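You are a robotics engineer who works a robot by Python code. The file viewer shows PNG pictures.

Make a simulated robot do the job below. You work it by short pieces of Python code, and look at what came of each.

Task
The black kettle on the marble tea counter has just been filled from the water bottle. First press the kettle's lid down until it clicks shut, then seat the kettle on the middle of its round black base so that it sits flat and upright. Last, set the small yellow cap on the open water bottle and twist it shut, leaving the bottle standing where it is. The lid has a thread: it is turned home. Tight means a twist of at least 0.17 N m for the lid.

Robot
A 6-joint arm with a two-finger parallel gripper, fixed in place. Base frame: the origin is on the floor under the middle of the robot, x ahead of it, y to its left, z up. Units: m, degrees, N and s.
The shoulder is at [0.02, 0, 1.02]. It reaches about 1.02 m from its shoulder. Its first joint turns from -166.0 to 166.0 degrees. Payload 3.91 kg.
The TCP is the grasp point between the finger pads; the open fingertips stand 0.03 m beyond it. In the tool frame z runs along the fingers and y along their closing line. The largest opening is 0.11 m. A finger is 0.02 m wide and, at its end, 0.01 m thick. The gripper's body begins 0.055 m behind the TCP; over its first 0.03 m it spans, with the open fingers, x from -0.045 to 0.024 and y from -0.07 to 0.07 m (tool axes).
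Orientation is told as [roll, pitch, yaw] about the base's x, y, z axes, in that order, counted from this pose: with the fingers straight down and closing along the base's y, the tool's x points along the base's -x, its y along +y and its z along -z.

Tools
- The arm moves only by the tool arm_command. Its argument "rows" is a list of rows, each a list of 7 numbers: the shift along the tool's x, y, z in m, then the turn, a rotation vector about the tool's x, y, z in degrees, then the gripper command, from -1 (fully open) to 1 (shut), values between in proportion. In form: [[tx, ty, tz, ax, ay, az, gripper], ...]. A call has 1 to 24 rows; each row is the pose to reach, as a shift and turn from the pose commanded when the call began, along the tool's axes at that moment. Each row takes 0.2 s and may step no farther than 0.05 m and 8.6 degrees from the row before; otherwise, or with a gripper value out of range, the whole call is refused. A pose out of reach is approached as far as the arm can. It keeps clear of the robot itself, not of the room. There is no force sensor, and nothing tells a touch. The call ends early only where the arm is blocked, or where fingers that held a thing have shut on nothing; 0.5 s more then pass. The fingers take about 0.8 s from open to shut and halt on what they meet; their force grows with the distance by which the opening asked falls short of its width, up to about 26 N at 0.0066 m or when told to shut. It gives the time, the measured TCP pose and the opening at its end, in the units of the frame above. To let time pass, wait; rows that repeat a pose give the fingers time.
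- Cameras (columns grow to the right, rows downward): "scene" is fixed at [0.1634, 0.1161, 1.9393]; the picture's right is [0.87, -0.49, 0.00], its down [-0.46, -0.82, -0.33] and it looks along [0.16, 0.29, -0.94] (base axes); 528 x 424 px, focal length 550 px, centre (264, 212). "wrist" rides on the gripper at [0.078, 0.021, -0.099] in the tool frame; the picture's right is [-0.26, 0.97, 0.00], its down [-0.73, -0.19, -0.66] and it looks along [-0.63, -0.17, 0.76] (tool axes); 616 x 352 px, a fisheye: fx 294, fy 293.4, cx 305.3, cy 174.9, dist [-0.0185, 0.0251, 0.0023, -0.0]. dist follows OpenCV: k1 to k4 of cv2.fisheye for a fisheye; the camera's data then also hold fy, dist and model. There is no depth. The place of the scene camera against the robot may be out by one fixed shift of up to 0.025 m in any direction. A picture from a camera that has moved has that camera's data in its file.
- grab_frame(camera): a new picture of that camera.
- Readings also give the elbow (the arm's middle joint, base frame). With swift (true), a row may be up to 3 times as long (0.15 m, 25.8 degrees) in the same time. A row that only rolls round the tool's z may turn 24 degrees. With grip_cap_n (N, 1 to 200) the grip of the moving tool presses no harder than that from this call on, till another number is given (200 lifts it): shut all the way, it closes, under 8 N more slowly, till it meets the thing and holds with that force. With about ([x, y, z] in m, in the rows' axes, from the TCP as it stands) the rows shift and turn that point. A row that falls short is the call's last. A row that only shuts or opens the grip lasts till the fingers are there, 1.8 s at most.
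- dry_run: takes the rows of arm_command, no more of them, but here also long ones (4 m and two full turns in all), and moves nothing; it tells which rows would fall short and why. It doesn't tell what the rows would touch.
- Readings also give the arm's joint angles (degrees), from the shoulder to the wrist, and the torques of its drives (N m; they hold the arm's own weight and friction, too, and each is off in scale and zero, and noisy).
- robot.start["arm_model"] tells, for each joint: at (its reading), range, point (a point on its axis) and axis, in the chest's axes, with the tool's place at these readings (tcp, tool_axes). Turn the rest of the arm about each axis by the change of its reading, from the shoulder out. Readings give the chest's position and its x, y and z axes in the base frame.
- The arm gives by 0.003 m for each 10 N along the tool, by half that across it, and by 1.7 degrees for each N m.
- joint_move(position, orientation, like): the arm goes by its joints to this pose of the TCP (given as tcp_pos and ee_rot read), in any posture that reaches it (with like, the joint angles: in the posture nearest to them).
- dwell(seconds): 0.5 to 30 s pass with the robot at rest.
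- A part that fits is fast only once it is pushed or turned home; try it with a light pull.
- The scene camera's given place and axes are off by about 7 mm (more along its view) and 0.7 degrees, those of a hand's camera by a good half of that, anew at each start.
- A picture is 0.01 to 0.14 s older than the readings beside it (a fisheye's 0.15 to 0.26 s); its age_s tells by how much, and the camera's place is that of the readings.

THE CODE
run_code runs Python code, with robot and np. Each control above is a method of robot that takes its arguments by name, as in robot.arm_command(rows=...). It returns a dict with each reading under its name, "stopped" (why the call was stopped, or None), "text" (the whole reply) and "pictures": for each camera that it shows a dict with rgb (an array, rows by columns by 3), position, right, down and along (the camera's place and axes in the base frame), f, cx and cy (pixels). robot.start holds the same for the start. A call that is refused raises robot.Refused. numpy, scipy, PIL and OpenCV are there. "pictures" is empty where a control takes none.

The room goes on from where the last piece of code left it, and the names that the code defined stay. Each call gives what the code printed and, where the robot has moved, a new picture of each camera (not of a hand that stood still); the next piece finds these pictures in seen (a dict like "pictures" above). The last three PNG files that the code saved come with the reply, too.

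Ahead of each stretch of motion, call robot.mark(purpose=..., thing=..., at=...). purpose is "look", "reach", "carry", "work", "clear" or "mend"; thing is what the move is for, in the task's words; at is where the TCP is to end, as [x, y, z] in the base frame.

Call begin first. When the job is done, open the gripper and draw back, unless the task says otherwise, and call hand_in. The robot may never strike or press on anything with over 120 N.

Request:
begin()

```text
The code runs in /workdir/runs/start0.
time: 0.0
tcp_pos: [0.0004, 0.3681, 1.2883]
ee_rot: [0.0, 0.0, 0.0]
width: 0.11
joint angles: [-93.0, 0.2, 0.0, 78.0, 0.0, 101.8, 93.0]
joint torques: [-0.04, -6.18, -0.47, -7.72, -0.09, -0.01, -0.08]
elbow: [0.0223, -0.0271, 1.4412]
chest position: [-0.0006, 0.0011, 1.0204]
chest axes: [[1.0, 0.0, 0.0], [0.0, 1.0, 0.0], [0.0, 0.0, 1.0]]
at 0 s; pictures: scene, wrist
```

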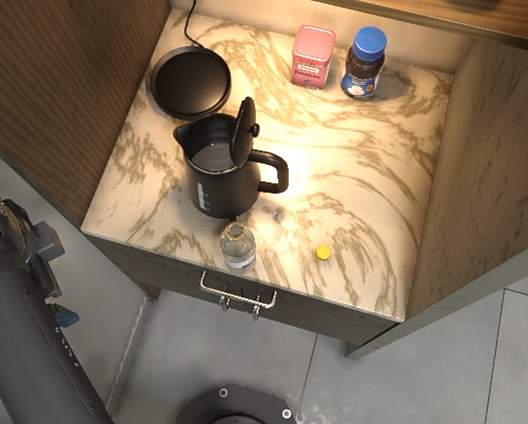

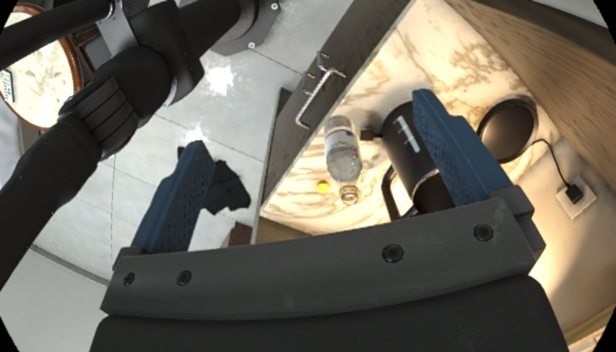

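```python
import numpy as np, cv2
from PIL import Image
s=robot.start
for k,v in s.items():
    if k!='pictures': print(k,v)
for n,p in s['pictures'].items():
    print(n,{k:v for k,v in p.items() if k!='rgb'})
Image.fromarray(s['pictures']['scene']['rgb']).resize((528*3,424*3),Image.LANCZOS).save('s.png')
Image.fromarray(s['pictures']['wrist']['rgb']).resize((616*3,352*3),Image.LANCZOS).save('w.png')
```

```text
stopped None
text time: 0.0
tcp_pos: [0.0004, 0.3681, 1.2883]
ee_rot: [0.0, 0.0, 0.0]
width: 0.11
joint angles: [-93.0, 0.2, 0.0, 78.0, 0.0, 101.8, 93.0]
joint torques: [-0.04, -6.18, -0.47, -7.72, -0.09, -0.01, -0.08]
elbow: [0.0223, -0.0271, 1.4412]
chest position: [-0.0006, 0.0011, 1.0204]
chest axes: [[1.0, 0.0, 0.0], [0.0, 1.0, 0.0], [0.0, 0.0, 1.0]]
time 0.0
tcp_pos [0.0004, 0.3681, 1.2883]
ee_rot [0.0, 0.0, 0.0]
width 0.11
joint angles [-93.0, 0.2, 0.0, 78.0, 0.0, 101.8, 93.0]
joint torques [-0.04, -6.18, -0.47, -7.72, -0.09, -0.01, -0.08]
elbow [0.0223, -0.0271, 1.4412]
chest position [-0.0006, 0.0011, 1.0204]
chest axes [[1.0, 0.0, 0.0], [0.0, 1.0, 0.0], [0.0, 0.0, 1.0]]
arm_model {'at': [-93.04, 0.18, 0.0, 78.03, -0.02, 101.78, 93.02], 'range': [[-164.0, 164.0], [-84.0, 118.0], [0.0, 0.0], [2.0, 152.0], [-164.0, 164.0], [-115.0, 115.0], [-172.0, 172.0]], 'point': [[0.02, 0.0, -0.17], [0.02, 0.0, 0.0], [0.02, 0.0004, 0.126], [0.0215, -0.0287, 0.4201], [0.0145, 0.1026, 0.4169], [0.0004, 0.3685, 0.4725], [0.0004, 0.3685, 0.4025]], 'axis': [[0.0, 0.0, -1.0], [-0.9986, -0.0531, 0.0], [0.0, 0.0, 0.0], [-0.9986, -0.0531, 0.0], [-0.0519, 0.9775, 0.2044], [-0.9986, -0.053, -0.0003], [0.0003, 0.0003, -1.0]], 'slides': [False, False, False, False, False, False, False], 'tcp': [0.0005, 0.3685, 0.2675], 'tool_axes': [[-1.0, -0.0004, -0.0003], [-0.0004, 1.0, 0.0003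], [0.0003, 0.0003, -1.0]]}
scene {'position': array([0.1634, 0.1161, 1.9393]), 'right': array([ 0.873 , -0.4877,  0.    ]), 'down': array([-0.4602, -0.8237, -0.3314]), 'along': array([ 0.1616,  0.2893, -0.9435]), 'f': 550.2, 'cx': 264.0, 'cy': 212.0, 'age_s': 0.043}
wrist {'position': array([-0.0792,  0.3888,  1.3872]), 'right': array([ 2.588e-01,  9.659e-01, -9.000e-04]), 'down': array([ 0.7304, -0.1951,  0.6546]), 'along': array([ 0.6321, -0.1701, -0.756 ]), 'f': 294.0, 'cx': 305.3, 'cy': 174.9, 'fy': 293.4, 'dist': array([-0.0185,  0.0251,  0.0023, -0.    ]), 'model': 'fisheye', 'age_s': 0.199}
at 0 s; pictures: s.png, w.png
```

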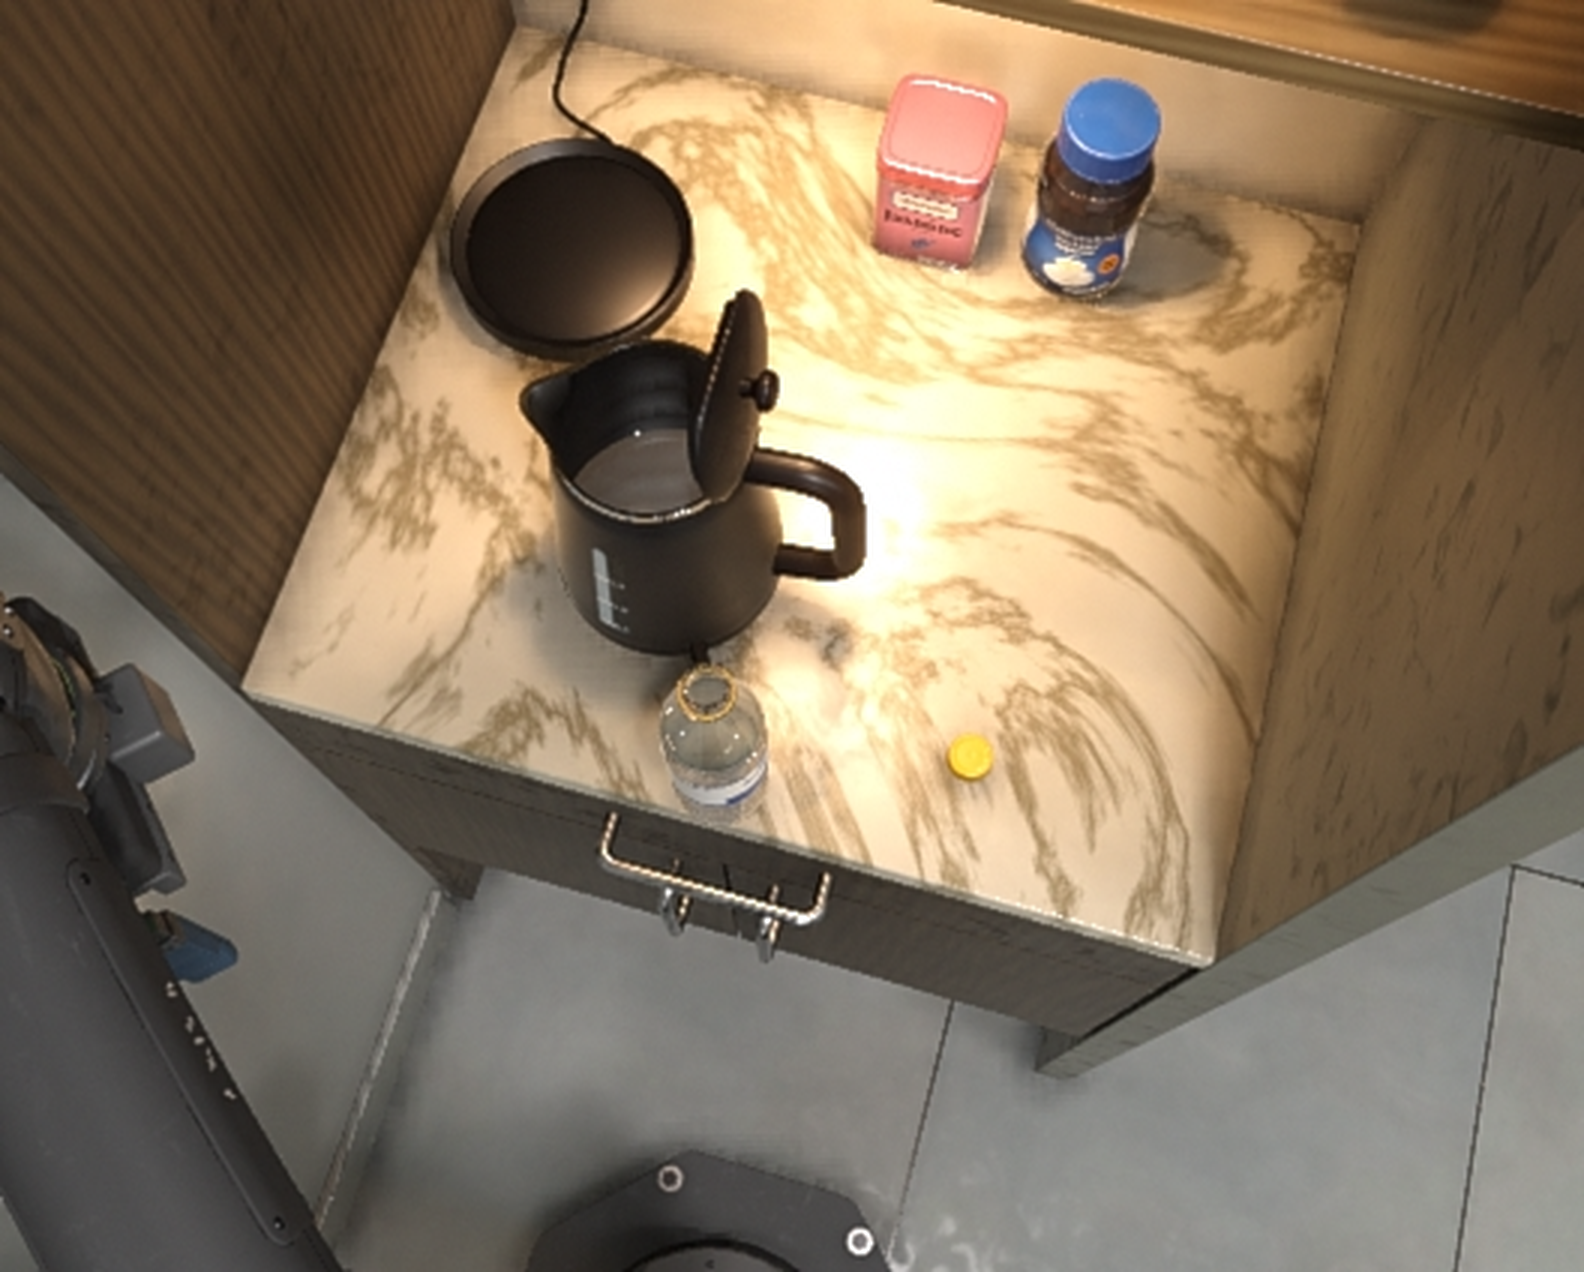

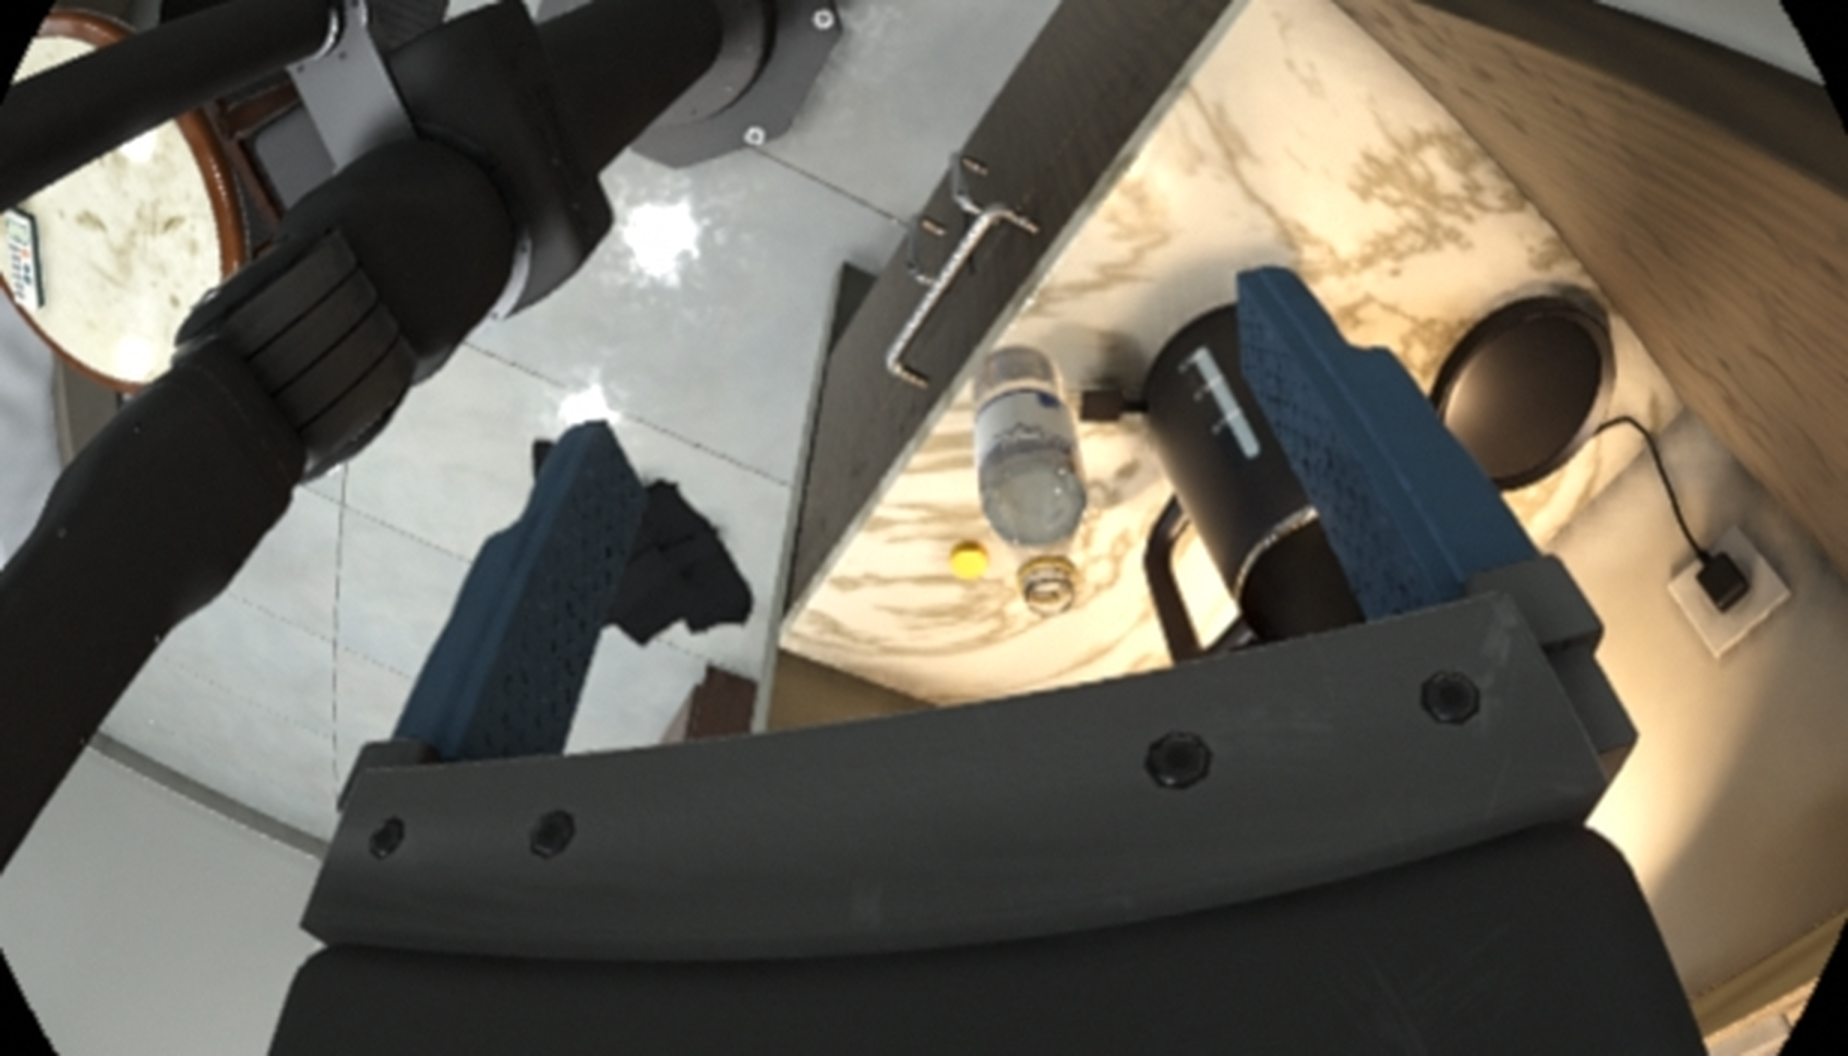

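```python
from scipy.spatial.transform import Rotation as Rot
from scipy.optimize import least_squares
np.set_printoptions(precision=4,suppress=True,linewidth=160)
def ray(p,u,v):
    if p.get('model')=='fisheye':
        x=(u-p['cx'])/p['f']; y=(v-p['cy'])/p['fy']
        td=np.hypot(x,y); th=td; k=p['dist']
        for _ in range(20):
            th=td/(1+k[0]*th**2+k[1]*th**4+k[2]*th**6+k[3]*th**8)
        sc=np.sin(th)/max(td,1e-9)
        d=np.array([x*sc,y*sc,np.cos(th)])
    else:
        d=np.array([(u-p['cx'])/p['f'],(v-p['cy'])/p['f'],1.])
    w=d[0]*np.array(p['right'])+d[1]*np.array(p['down'])+d[2]*np.array(p['along'])
    return np.array(p['position']),w/np.linalg.norm(w)
def proj(p,X):
    X=np.atleast_2d(X)-np.array(p['position'])
    x=X@np.array(p['right']);y=X@np.array(p['down']);z=X@np.array(p['along'])
    if p.get('model')=='fisheye':
        r=np.hypot(x,y);th=np.arctan2(r,z);k=p['dist']
        td=th*(1+k[0]*th**2+k[1]*th**4+k[2]*th**6+k[3]*th**8)
        return np.c_[p['cx']+p['f']*td*x/np.maximum(r,1e-9),p['cy']+p['fy']*td*y/np.maximum(r,1e-9)]
    return np.c_[p['cx']+p['f']*x/z,p['cy']+p['f']*y/z]
def tri(*obs):
    A=np.zeros((3,3));b=np.zeros(3);rs=[]
    for p,u,v in obs:
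        o,d=ray(p,u,v);M=np.eye(3)-np.outer(d,d);A+=M;b+=M@o;rs.append((o,M))
    X=np.linalg.solve(A,b)
    return X,[round(float(np.linalg.norm(M@(X-o))),4) for o,M in rs]
def onz(p,u,v,z):
    o,d=ray(p,u,v);return o+d*(z-o[2])/d[2]
S0=s['pictures']['scene'];W0=s['pictures']['wrist']
for n,a,b in [('cap',(970,755),(968,562)),('mouth',(707,690),(1048,590)),('corner',(1213,963),(781,638)),('base',(570,245),(1525,390)),('hl',(606,855),(992,212)),('hr',(818,915),(893,362)),('hl0',(613,818),(1036,228)),('hr0',(826,877),(926,383)),('gauge top',(599,550),(1251,452)),('cord',(610,142),(1600,430))]:
    print(n,tri((S0,a[0]/3,a[1]/3),(W0,b[0]/3,b[1]/3)))
def crop(p,box,sc,name,gamma=1.0):
    im=p['rgb']
    if gamma!=1: im=(255*(im/255.)**gamma).astype(np.uint8)
    Image.fromarray(im).crop(box).resize(((box[2]-box[0])*sc,(box[3]-box[1])*sc),Image.BICUBIC).save(name)
crop(S0,(140,30,310,230),7,'a.png',0.6)
crop(S0,(200,200,350,300),9,'b.png',0.8)
crop(W0,(300,80,560,240),6,'c.png',0.6)
```

```text
cap (array([0.4068, 0.3072, 0.8695]), [0.0055, 0.0055])
mouth (array([0.2548, 0.3751, 1.0648]), [0.0045, 0.0045])
corner (array([0.4776, 0.1142, 0.8475]), [0.0047, 0.0047])
base (array([0.3562, 0.8041, 0.8519]), [0.003, 0.003])
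hl (array([0.1622, 0.3885, 0.7686]), [0.0071, 0.0071])
hr (array([0.2752, 0.2795, 0.7572]), [0.0061, 0.0061])
hl0 (array([0.1814, 0.4146, 0.7649]), [0.003, 0.003])
hr0 (array([0.294 , 0.3005, 0.7681]), [0.0038, 0.0038])
gauge top (array([0.2475, 0.5073, 0.995 ]), [0.0053, 0.0053])
cord (array([0.4248, 0.8946, 0.8436]), [0.0115, 0.0115])
at 0 s; pictures: a.png, b.png, c.png
```

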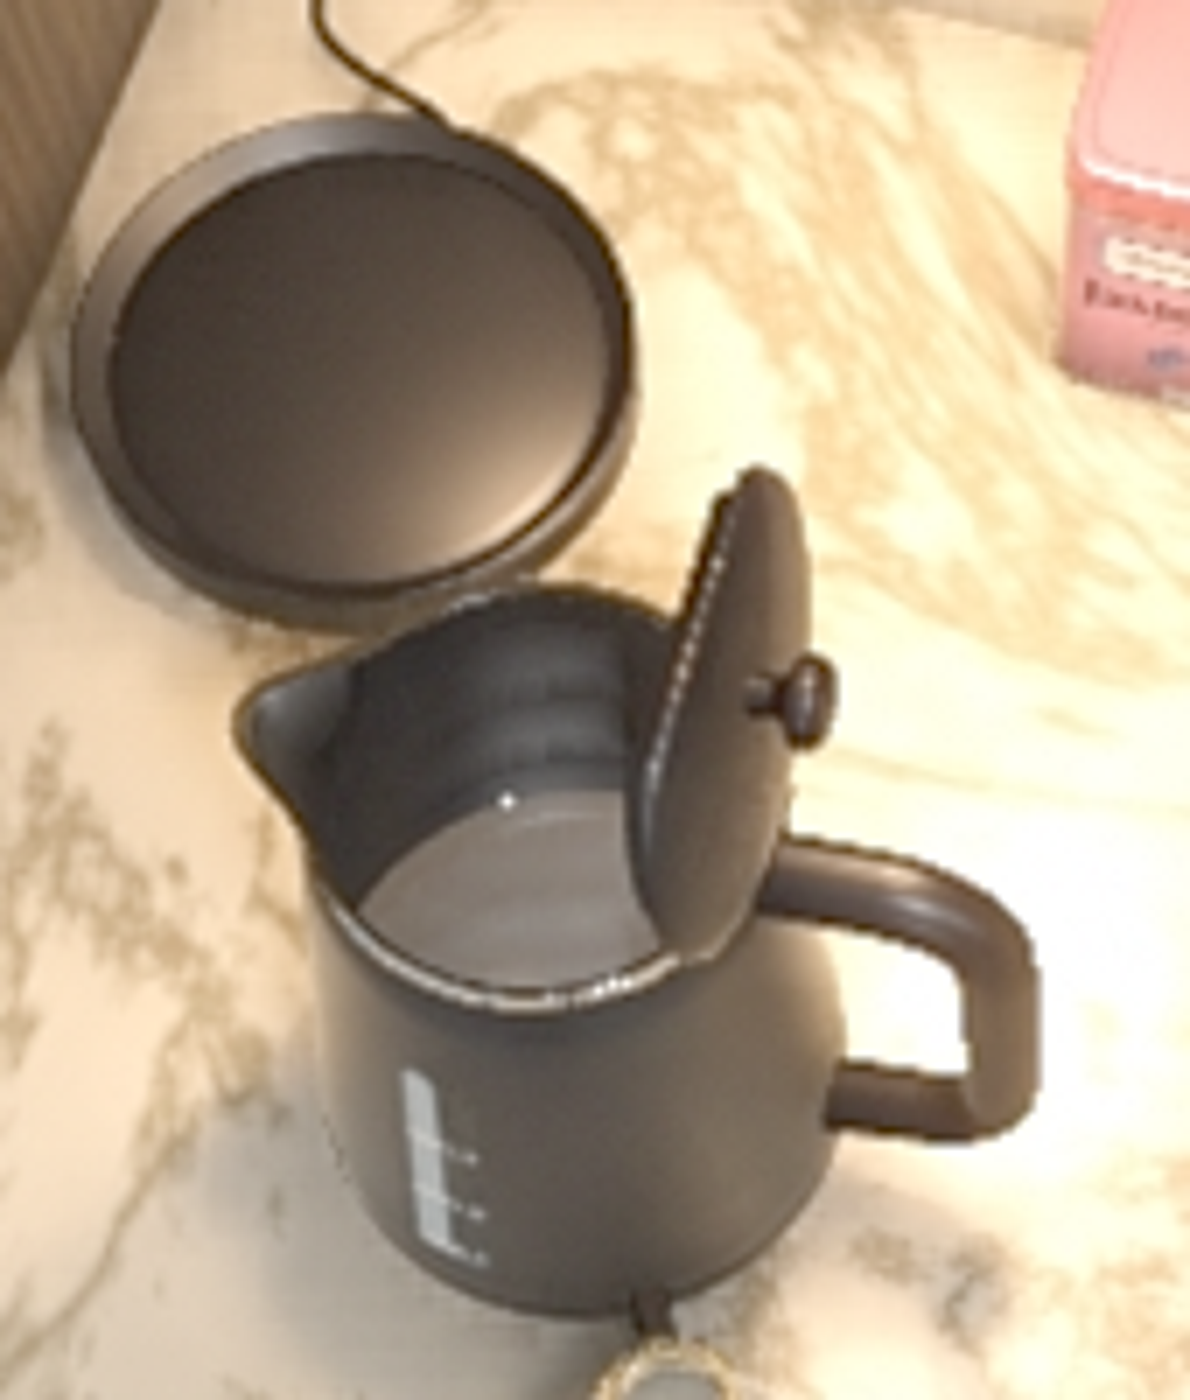

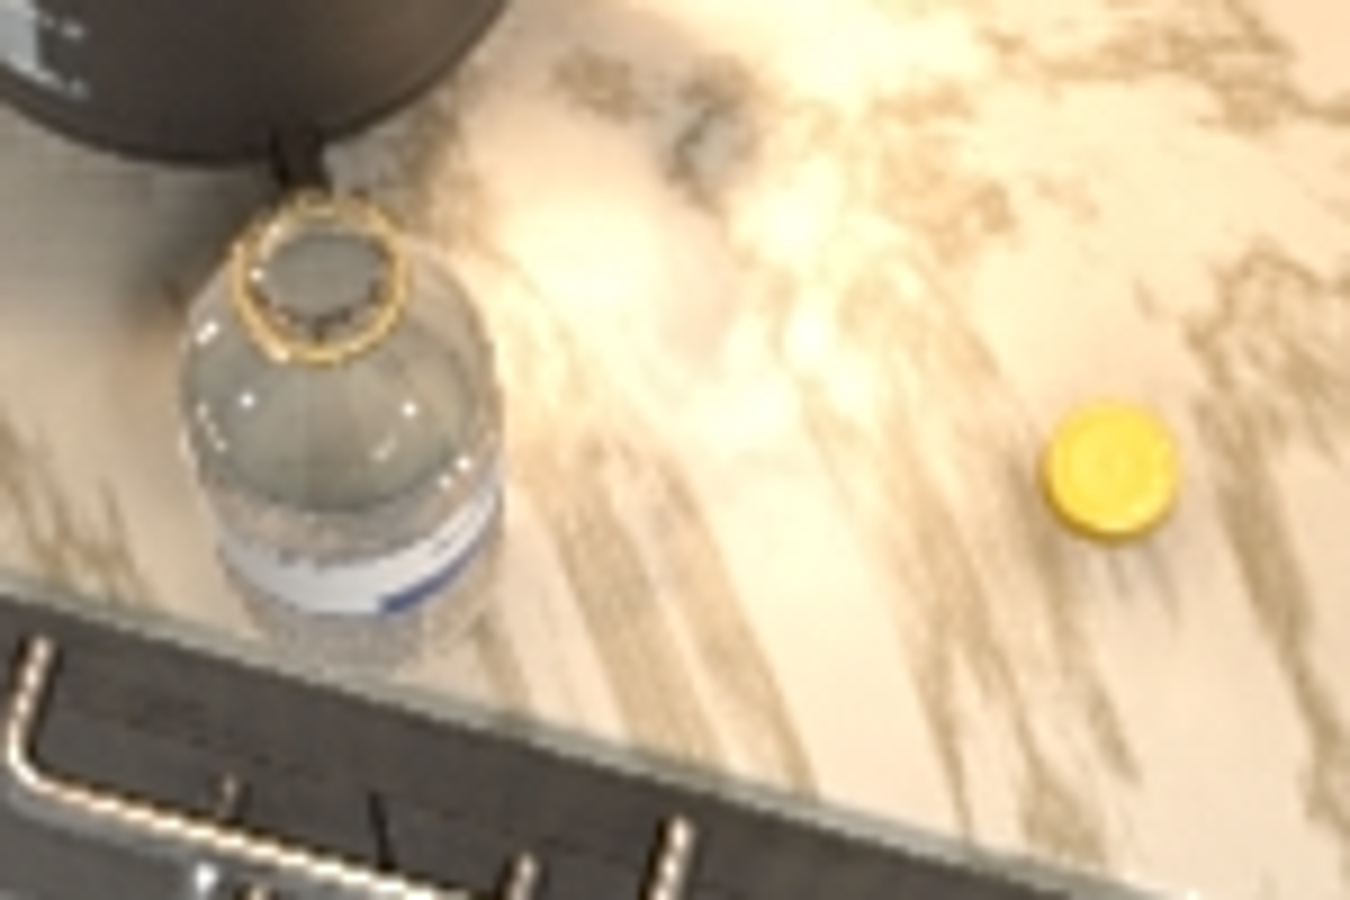

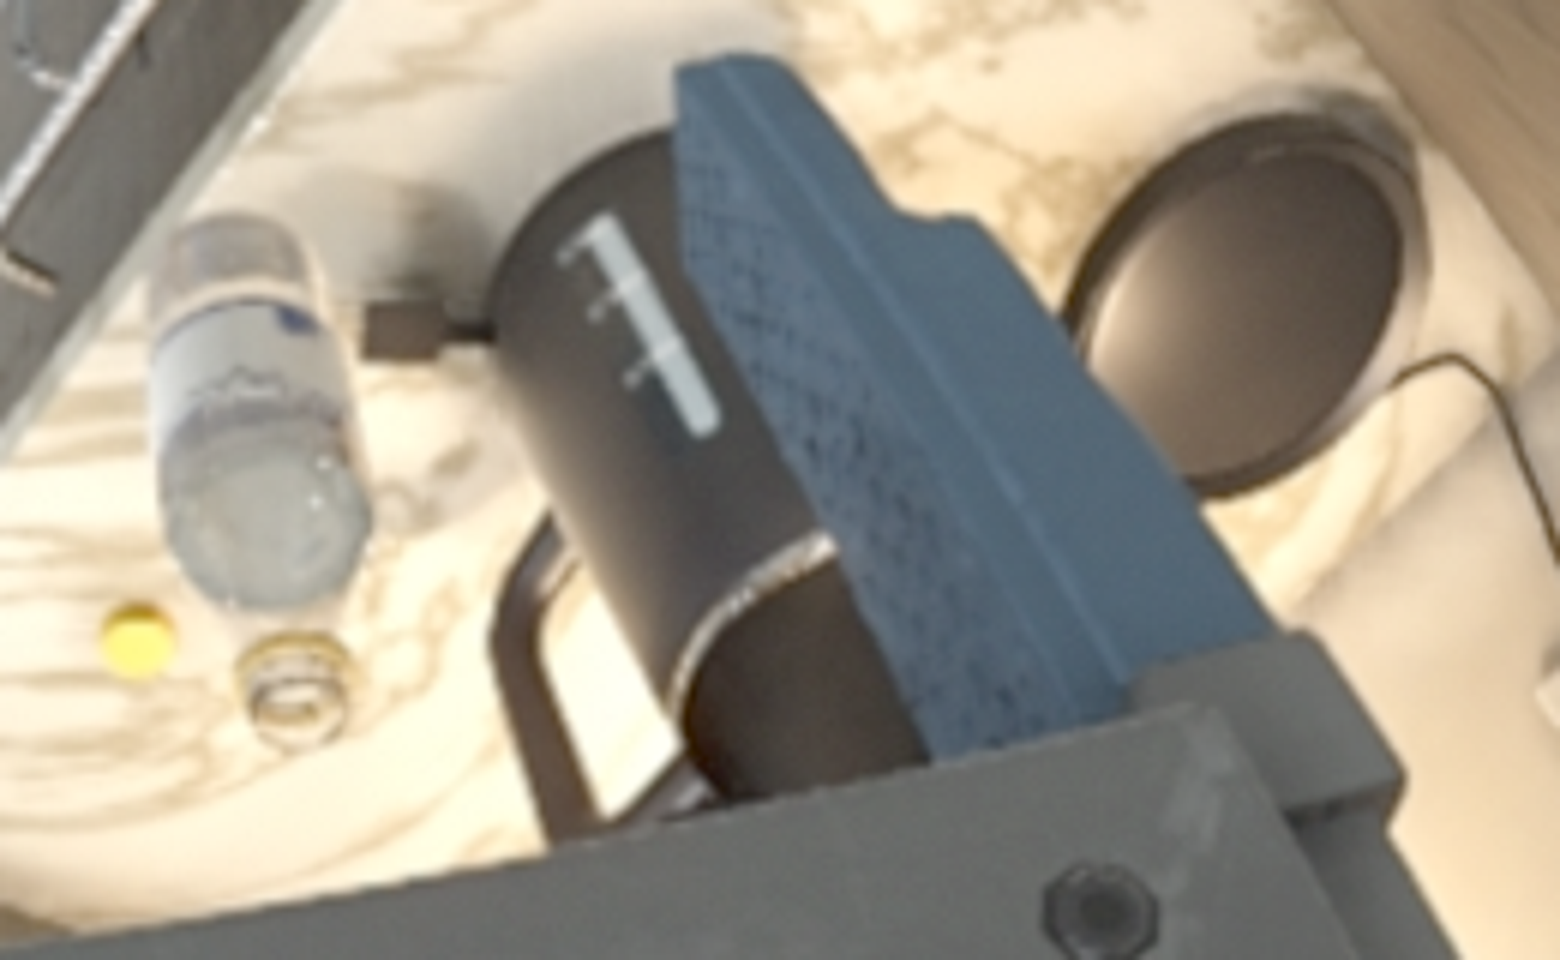

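```python
for n,a in [('lf',(243,688)),('rf',(1213,963)),('lb',(516,28)),('rb',(1358,225))]:
    print(n,onz(S0,a[0]/3,a[1]/3,0.85))
def fitc(P):
    P=np.array(P)[:,:2];A=np.c_[2*P,np.ones(len(P))];c=np.linalg.lstsq(A,(P**2).sum(1),rcond=None)[0]
    r=np.sqrt(c[2]+c[0]**2+c[1]**2);return c[:2],round(r,4),round(np.std(np.linalg.norm(P-c[:2],axis=1)),4)
def A(x,y): return (140+x/7,30+y/7)
bot=[(370,1220),(420,1272),(500,1308),(580,1318),(700,1283),(780,1215),(825,1140)]
rim=[(330,900),(400,968),(520,1003),(620,985),(680,958),(380,645),(450,605),(540,583),(620,597),(665,620)]
base=[(72,370),(110,250),(200,165),(300,120),(390,113),(500,148),(590,230),(634,350),(600,470),(500,555),(370,590),(230,565),(120,470)]
print('bot',fitc([onz(S0,*A(*q),0.853) for q in bot]))
for z in (1.0,1.02,1.04,1.06,1.08): print('rim',z,fitc([onz(S0,*A(*q),z) for q in rim]), 'spout',onz(S0,*A(235,715),z),'handle',onz(S0,*A(780,875),z-.01),onz(S0,*A(1000,950),z-.02))
print('base',fitc([onz(S0,*A(*q),0.875) for q in base]))
# shelf
for z in (1.2,1.3,1.4,1.5,1.6):
    print(z,onz(S0,935/3,0,z),onz(S0,1584/3,148/3,z),onz(S0,1075/3,0,z),onz(S0,1584/3,115/3,z))
crop(W0,(450,0,616,352),4,'c.png',0.6)
crop(S0,(280,0,528,120),6,'b.png',0.8)
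crop(S0,(0,170,160,424),5,'a.png',0.6)
```

```text
lf [-0.0002  0.602   0.85  ]
rf [0.4798 0.118  0.85  ]
lb [0.4089 1.0102 0.85  ]
rb [0.8916 0.53   0.85  ]
bot (array([0.3035, 0.5484]), np.float64(0.0777), np.float64(0.0006))
rim 1.0 (array([0.3134, 0.5688]), np.float64(0.0627), np.float64(0.0005)) spout [0.2525 0.6291 1.    ] handle [0.3611 0.5189 0.99  ] [0.4046 0.4743 0.98  ]
rim 1.02 (array([0.3102, 0.5592]), np.float64(0.0614), np.float64(0.0005)) spout [0.2506 0.6182 1.02  ] handle [0.3569 0.5104 1.01  ] [0.3996 0.4668 1.    ]
rim 1.04 (array([0.3071, 0.5496]), np.float64(0.06), np.float64(0.0005)) spout [0.2487 0.6072 1.04  ] handle [0.3528 0.5019 1.03  ] [0.3946 0.4594 1.02  ]
rim 1.06 (array([0.3039, 0.5399]), np.float64(0.0587), np.float64(0.0005)) spout [0.2468 0.5963 1.06  ] handle [0.3486 0.4934 1.05  ] [0.3895 0.4519 1.04  ]
rim 1.08 (array([0.3007, 0.5303]), np.float64(0.0573), np.float64(0.0005)) spout [0.2449 0.5854 1.08  ] handle [0.3444 0.485  1.07  ] [0.3845 0.4444 1.06  ]
base (array([0.3561, 0.7964]), np.float64(0.0883), np.float64(0.0016))
1.2 [0.5391 0.6276 1.2   ] [0.7899 0.3774 1.2   ] [0.6062 0.5901 1.2   ] [0.803 0.394 1.2  ]
1.3 [0.4883 0.5584 1.3   ] [0.7052 0.342  1.3   ] [0.5463 0.526  1.3   ] [0.7165 0.3564 1.3   ]
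1.4 [0.4374 0.4892 1.4   ] [0.6204 0.3067 1.4   ] [0.4864 0.4619 1.4   ] [0.63   0.3188 1.4   ]
1.5 [0.3866 0.42   1.5   ] [0.5357 0.2714 1.5   ] [0.4265 0.3978 1.5   ] [0.5434 0.2812 1.5   ]
1.6 [0.3358 0.3509 1.6   ] [0.4509 0.236  1.6   ] [0.3666 0.3336 1.6   ] [0.4569 0.2436 1.6   ]
at 0 s; pictures: c.png, b.png, a.png
```

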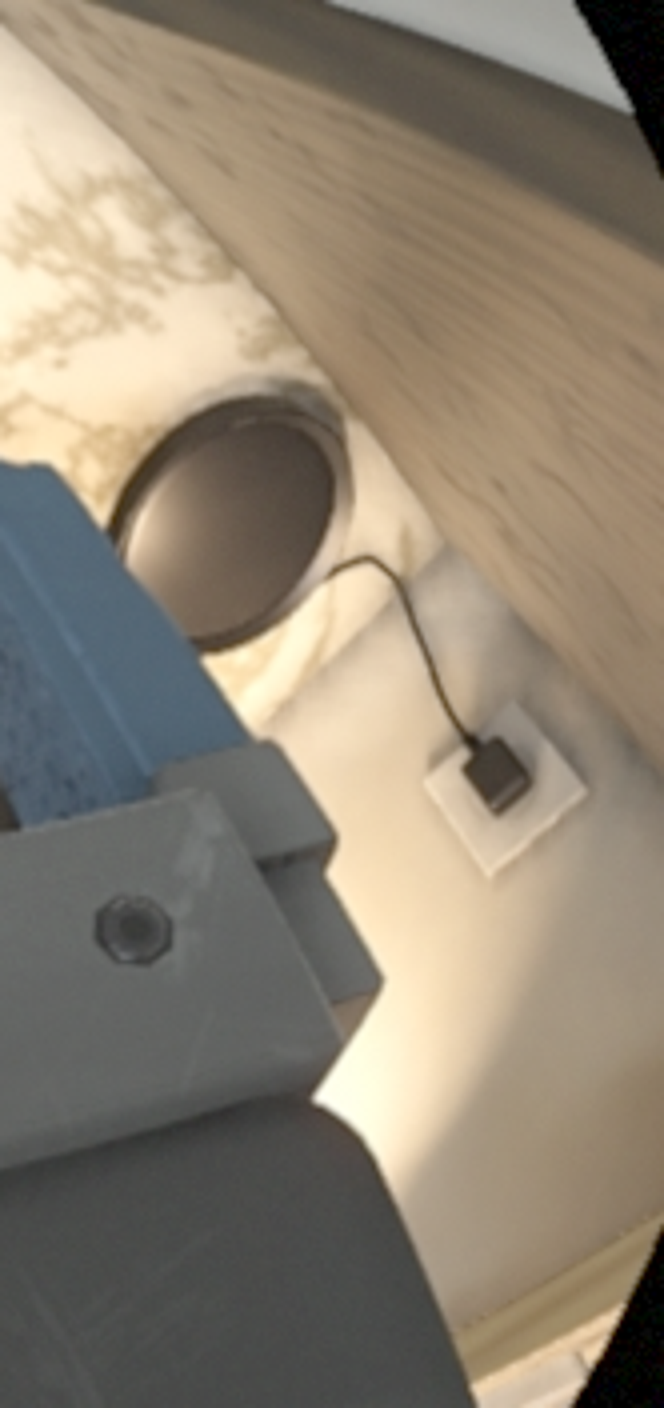

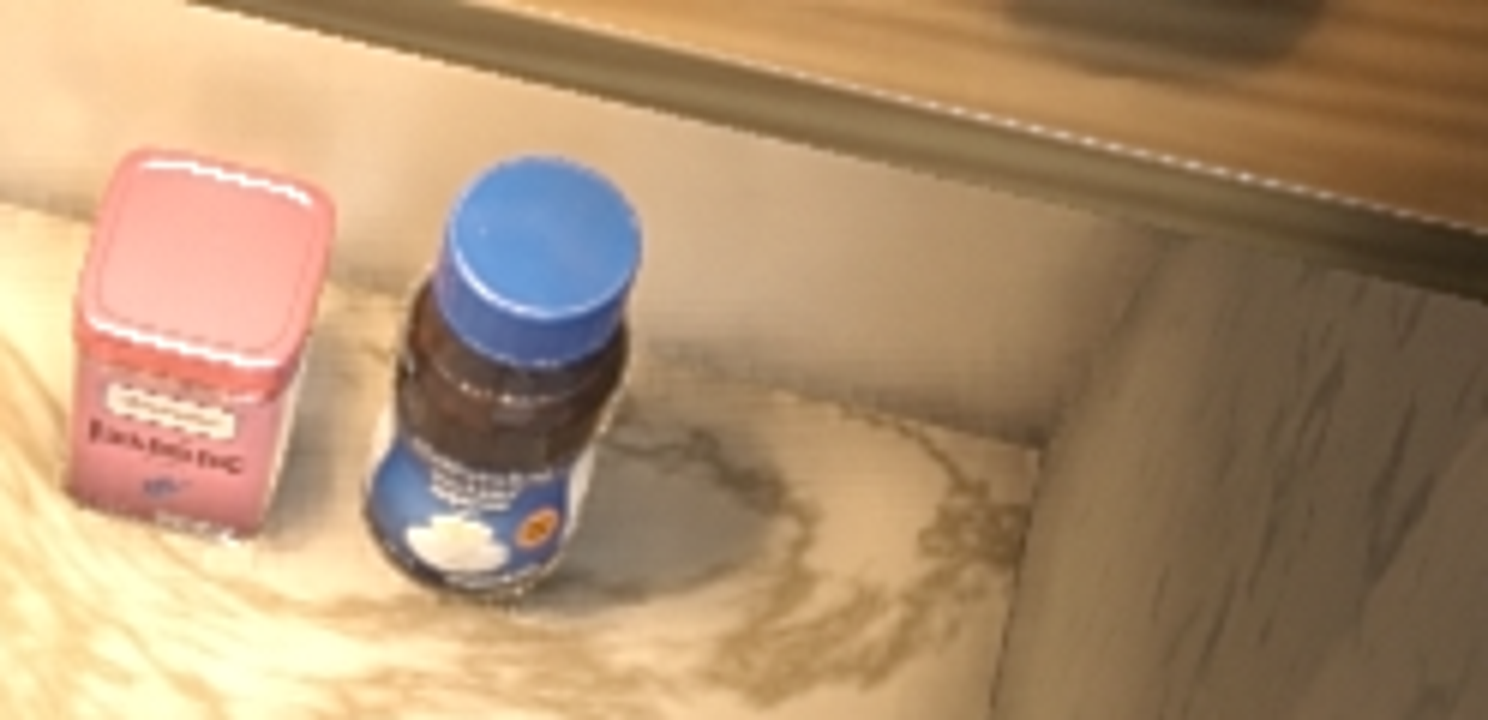

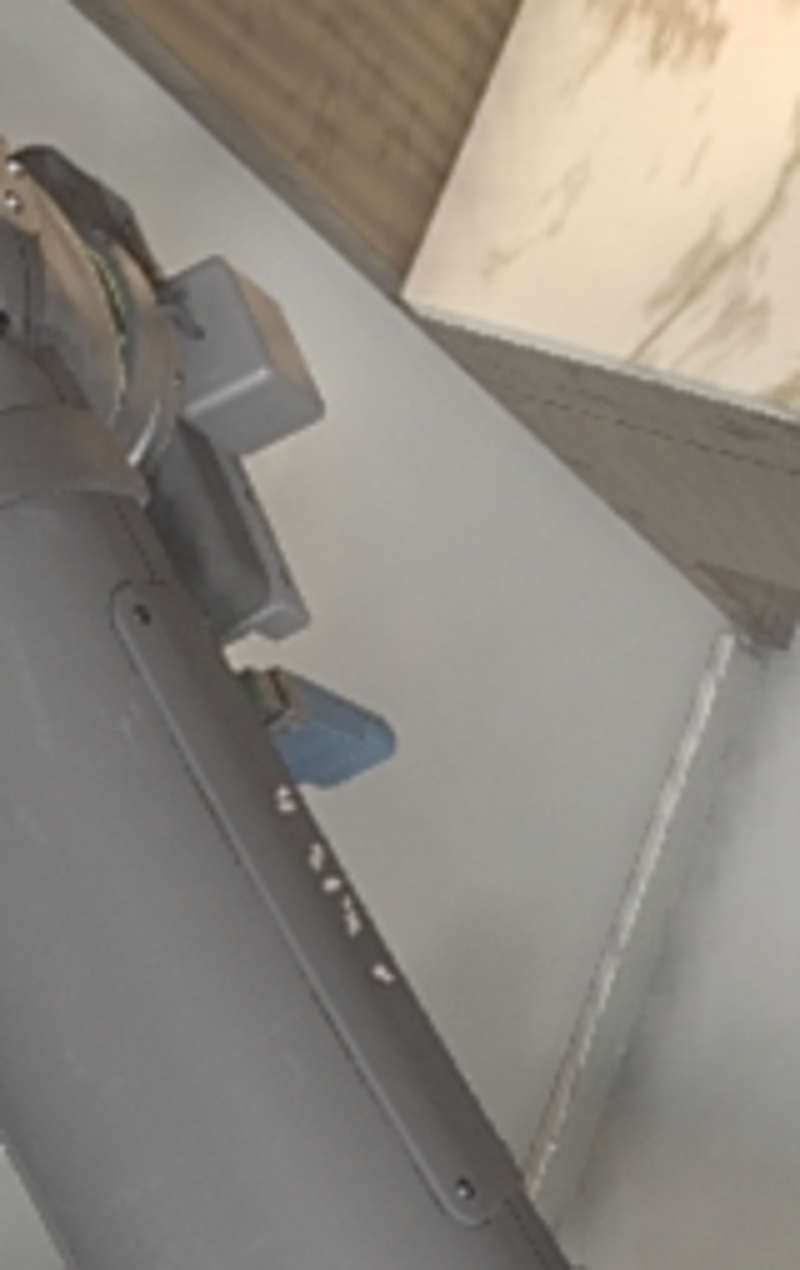

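```python
c45=np.sqrt(.5)
C=np.array([[c45,-c45,0],[c45,c45,0],[0,0,1]])  # counter(a,b,z)->base
def ab(X): return np.array(X)@C
def xy(P): return np.array(P)@C.T
def ona(p,u,v,a):
    o,d=ray(p,u,v);o=ab(o);d=ab(d);return o+d*(a-o[0])/d[0]
print('kettle',ab([0.3035,0.5484,.85]),ab([0.3064,0.5475,1.044]),'base',ab([0.3561,0.7964,.875]))
for n,q in [('knob top',(835,705)),('knob',(808,700)),('knob root',(755,692)),('spout',(235,715)),('h root',(775,875)),('h mid',(900,895)),('h corner',(1000,960)),('h low corner',(1000,1110)),('h low root',(835,1095)),('lidtop',(720,540)),('lidtop2',(700,600))]:
    print(n,ona(S0,*A(*q),0.603))
print('lever',ab(onz(S0,*A(650,1310),0.875)), ab(onz(W0,300+470/6,80+332/6,0.875)),ab(onz(W0,300+365/6,80+332/6,0.875)))
for a in (0.6,0.7,0.75,0.8,0.85):
    print(a,ona(S0,1584/3,148/3,a),ona(W0,565,332.5,a),ona(W0,616,303.75,a))
am=s['arm_model'];CH=np.array([0,0,1.0204])
def fk(q,pts=False):
    Rm=np.eye(3);t=np.zeros(3);P=[]
    for i in range(7):
        p=np.array(am['point'][i]);P.append(Rm@p+t+CH)
        ax=np.array(am['axis'][i])
        if np.linalg.norm(ax)<.5: continue
        Ri=Rot.from_rotvec(ax/np.linalg.norm(ax)*np.radians(q[i]-am['at'][i])).as_matrix()
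        t=t+Rm@(p-Ri@p);Rm=Rm@Ri
    pos=Rm@np.array(am['tcp'])+t+CH;Rt=Rm@np.array(am['tool_axes']).T
    return (pos,Rt,np.array(P)) if pts else (pos,Rt)
IDX=[0,1,3,4,5,6]
def ik(pos,Rt,q0):
    def f(x):
        q=np.zeros(7);q[IDX]=x;p,Rr=fk(q)
        return np.r_[(p-pos)*5,Rot.from_matrix(Rr@Rt.T).as_rotvec()]
    r=least_squares(f,np.array(q0,float)[IDX]);q=np.zeros(7);q[IDX]=r.x
    return q,float(np.linalg.norm(r.fun))
R0=np.diag([-1.,1,-1])
def Rof(rpy): return Rot.from_euler('xyz',rpy,degrees=True).as_matrix()@R0
def Rtool(az,tilt,roll=0):
    # az: heading in counter frame of tool x when pointing down; tilt: fingers lean toward that heading (90 = level)
    h=np.array([np.cos(np.radians(az)),np.sin(np.radians(az)),0]);t=np.radians(tilt)
    z=h*np.sin(t)+np.array([0,0,-1])*np.cos(t);x=h*np.cos(t)+np.array([0,0,1])*np.sin(t)
    return C@np.c_[x,np.cross(z,x),z]@Rot.from_euler('z',roll,degrees=True).as_matrix()
q=s['joint angles']
for P,az,t in [((0.45,0.1,1.25),100,20),((0.603,0.02,1.2),90,45),((0.603,0.16,1.1),90,45),((0.603,0.085,1.03),90,90),((0.815-.044,0.311-.076,1.06),60,90)]:
    q,e=ik(xy(P),Rtool(az,t),q);print(q,e,ab(fk(q,True)[2][[3,5]]).ravel())
```

```text
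kettle [0.6024 0.1732 0.85  ] [0.6038 0.1705 1.044 ] base [0.8149 0.3113 0.875 ]
knob top [0.603  0.0894 1.1346]
knob [0.603  0.0959 1.1337]
knob root [0.603  0.1089 1.131 ]
spout [0.603  0.252  1.0449]
h root [0.603  0.1064 1.0322]
h mid [0.603  0.0728 1.0397]
h corner [0.603  0.0454 1.0156]
h low corner [0.603  0.042  0.9123]
h low root [0.603  0.0914 0.8904]
lidtop [0.603 0.115 1.198]
lidtop2 [0.603  0.1208 1.1687]
lever [0.5292 0.1266 0.875 ] [0.5185 0.1201 0.875 ] [0.4861 0.1003 0.875 ]
0.6 [ 0.6    -0.199   1.4655] [0.6    0.244  1.3463] [0.6    0.309  1.3476]
0.7 [ 0.7    -0.2401  1.3477] [0.7    0.2212 1.3355] [0.7    0.3033 1.3372]
0.75 [ 0.75   -0.2607  1.2888] [0.75   0.2098 1.3301] [0.75   0.3004 1.332 ]
0.8 [ 0.8    -0.2813  1.2299] [0.8    0.1984 1.3248] [0.8    0.2976 1.3268]
0.85 [ 0.85   -0.3018  1.171 ] [0.85   0.187  1.3194] [0.85   0.2947 1.3216]
[-50.7476  10.8002   0.      74.3355  20.057   96.0306  87.6785] 9.732282904198105e-14 [ 0.0631 -0.0092  1.4386  0.4622  0.031   1.4426]
[-34.3408  32.5512   0.      59.6911  44.3162  95.9188  80.8493] 6.4092186183300294e-09 [ 0.2113 -0.0512  1.3906  0.6031 -0.1249  1.345 ]
[-47.8346  34.5017   0.      71.4181  46.4903  76.8508  80.5332] 1.0345060225447958e-11 [ 0.227  -0.0036  1.3836  0.6031  0.0151  1.245 ]
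[-34.8037  51.1601   0.      78.254   83.4874  97.8643  50.1496] 2.1879942839894217e-13 [ 0.3176 -0.0687  1.3072  0.603  -0.12    1.03  ]
[-51.2364  54.9923   0.      64.9956 110.1145  59.2051  54.4307] 4.5003478701004677e-11 [0.339  0.0214 1.286  0.6685 0.0574 1.06  ]
at 0 s; pictures: none, as the robot has not moved
```

```python
from scipy.spatial.transform import Slerp
cmd={'p':np.array([0.0004,0.3683,1.2881]),'R':R0.copy(),'g':-1.0}
log=[];last=s
def g_of(w): return float(np.clip(1-2*w/0.11,-1,1))
def rows_of(poses):
    out=[]
    for p,R_,g in poses:
        out.append([*map(float,cmd['R'].T@(p-cmd['p'])),*map(float,Rot.from_matrix(cmd['R'].T@R_).as_rotvec(degrees=True)),float(g)])
    return out
def interp(wps,dp=0.04,da=7.5):
    # wps: (counter pos, R, grip[,dp])
    p0,Ra,g0=cmd['p'],cmd['R'],cmd['g'];out=[]
    for w in wps:
        p1=xy(w[0]);Rb=w[1] if w[1] is not None else Ra;g1=w[2] if w[2] is not None else g0;d=w[3] if len(w)>3 else dp
        rv=Rot.from_matrix(Ra.T@Rb).as_rotvec()
        n=max(1,int(np.ceil(np.linalg.norm(p1-p0)/d-1e-6)),int(np.ceil(np.degrees(np.linalg.norm(rv))/da-1e-6)))
        for i in range(1,n+1):
            t=i/n;out.append((p0+(p1-p0)*t,Ra@Rot.from_rotvec(rv*t).as_matrix(),g0+(g1-g0)*t))
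        p0,Ra,g0=p1,Rb,g1
    return out
def report(r):
    Rm=Rof(r['ee_rot'])
    print('t',r['time'],'stopped',r['stopped'],'tcp(ab)',ab(r['tcp_pos']),'cmd',ab(cmd['p']),'roterr(tool)',Rot.from_matrix(cmd['R'].T@Rm).as_rotvec(degrees=True).round(2),'w',r['width'])
    print('  q',r['joint angles'],'tau',r['joint torques'])
def run(poses,**kw):
    global last
    r=robot.arm_command(rows=rows_of(poses),**kw)
    cmd['p'],cmd['R'],cmd['g']=poses[-1][0].copy(),poses[-1][1].copy(),poses[-1][2]
    last=r;log.append(r);report(r)
    if r['stopped']: print(r['text'])
    return r
def snap():
    return robot.grab_frame(camera='scene')['pictures']['scene'],robot.grab_frame(camera='wrist')['pictures']['wrist']
def big(p,name,sc=3,gamma=0.75):
    h,w=p['rgb'].shape[:2];crop(p,(0,0,w,h),sc,name,gamma)
ps=interp([((0.45,0.08,1.27),Rtool(100,32),-1)],dp=0.035)
print(len(ps),robot.dry_run(rows=rows_of(ps))['text'])
robot.mark(purpose='reach',thing="kettle's lid",at=list(map(float,xy((0.603,0.02,1.2)))))
r=run(ps)
S1,W1=snap();big(W1,'w.png');big(S1,'s.png')
```

```text
8 every row is in reach
t 2.4 stopped None tcp(ab) [0.451  0.0786 1.2706] cmd [0.45 0.08 1.27] roterr(tool) [0.05 0.3  0.08] w 0.11
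  q [-43.2, 11.5, 0.0, 73.3, 32.1, 100.7, 82.9] tau [-0.48, -10.95, -0.41, -7.52, 0.5, 0.05, -0.15]
at 2 s; pictures: scene, wrist, w.png, s.png
```

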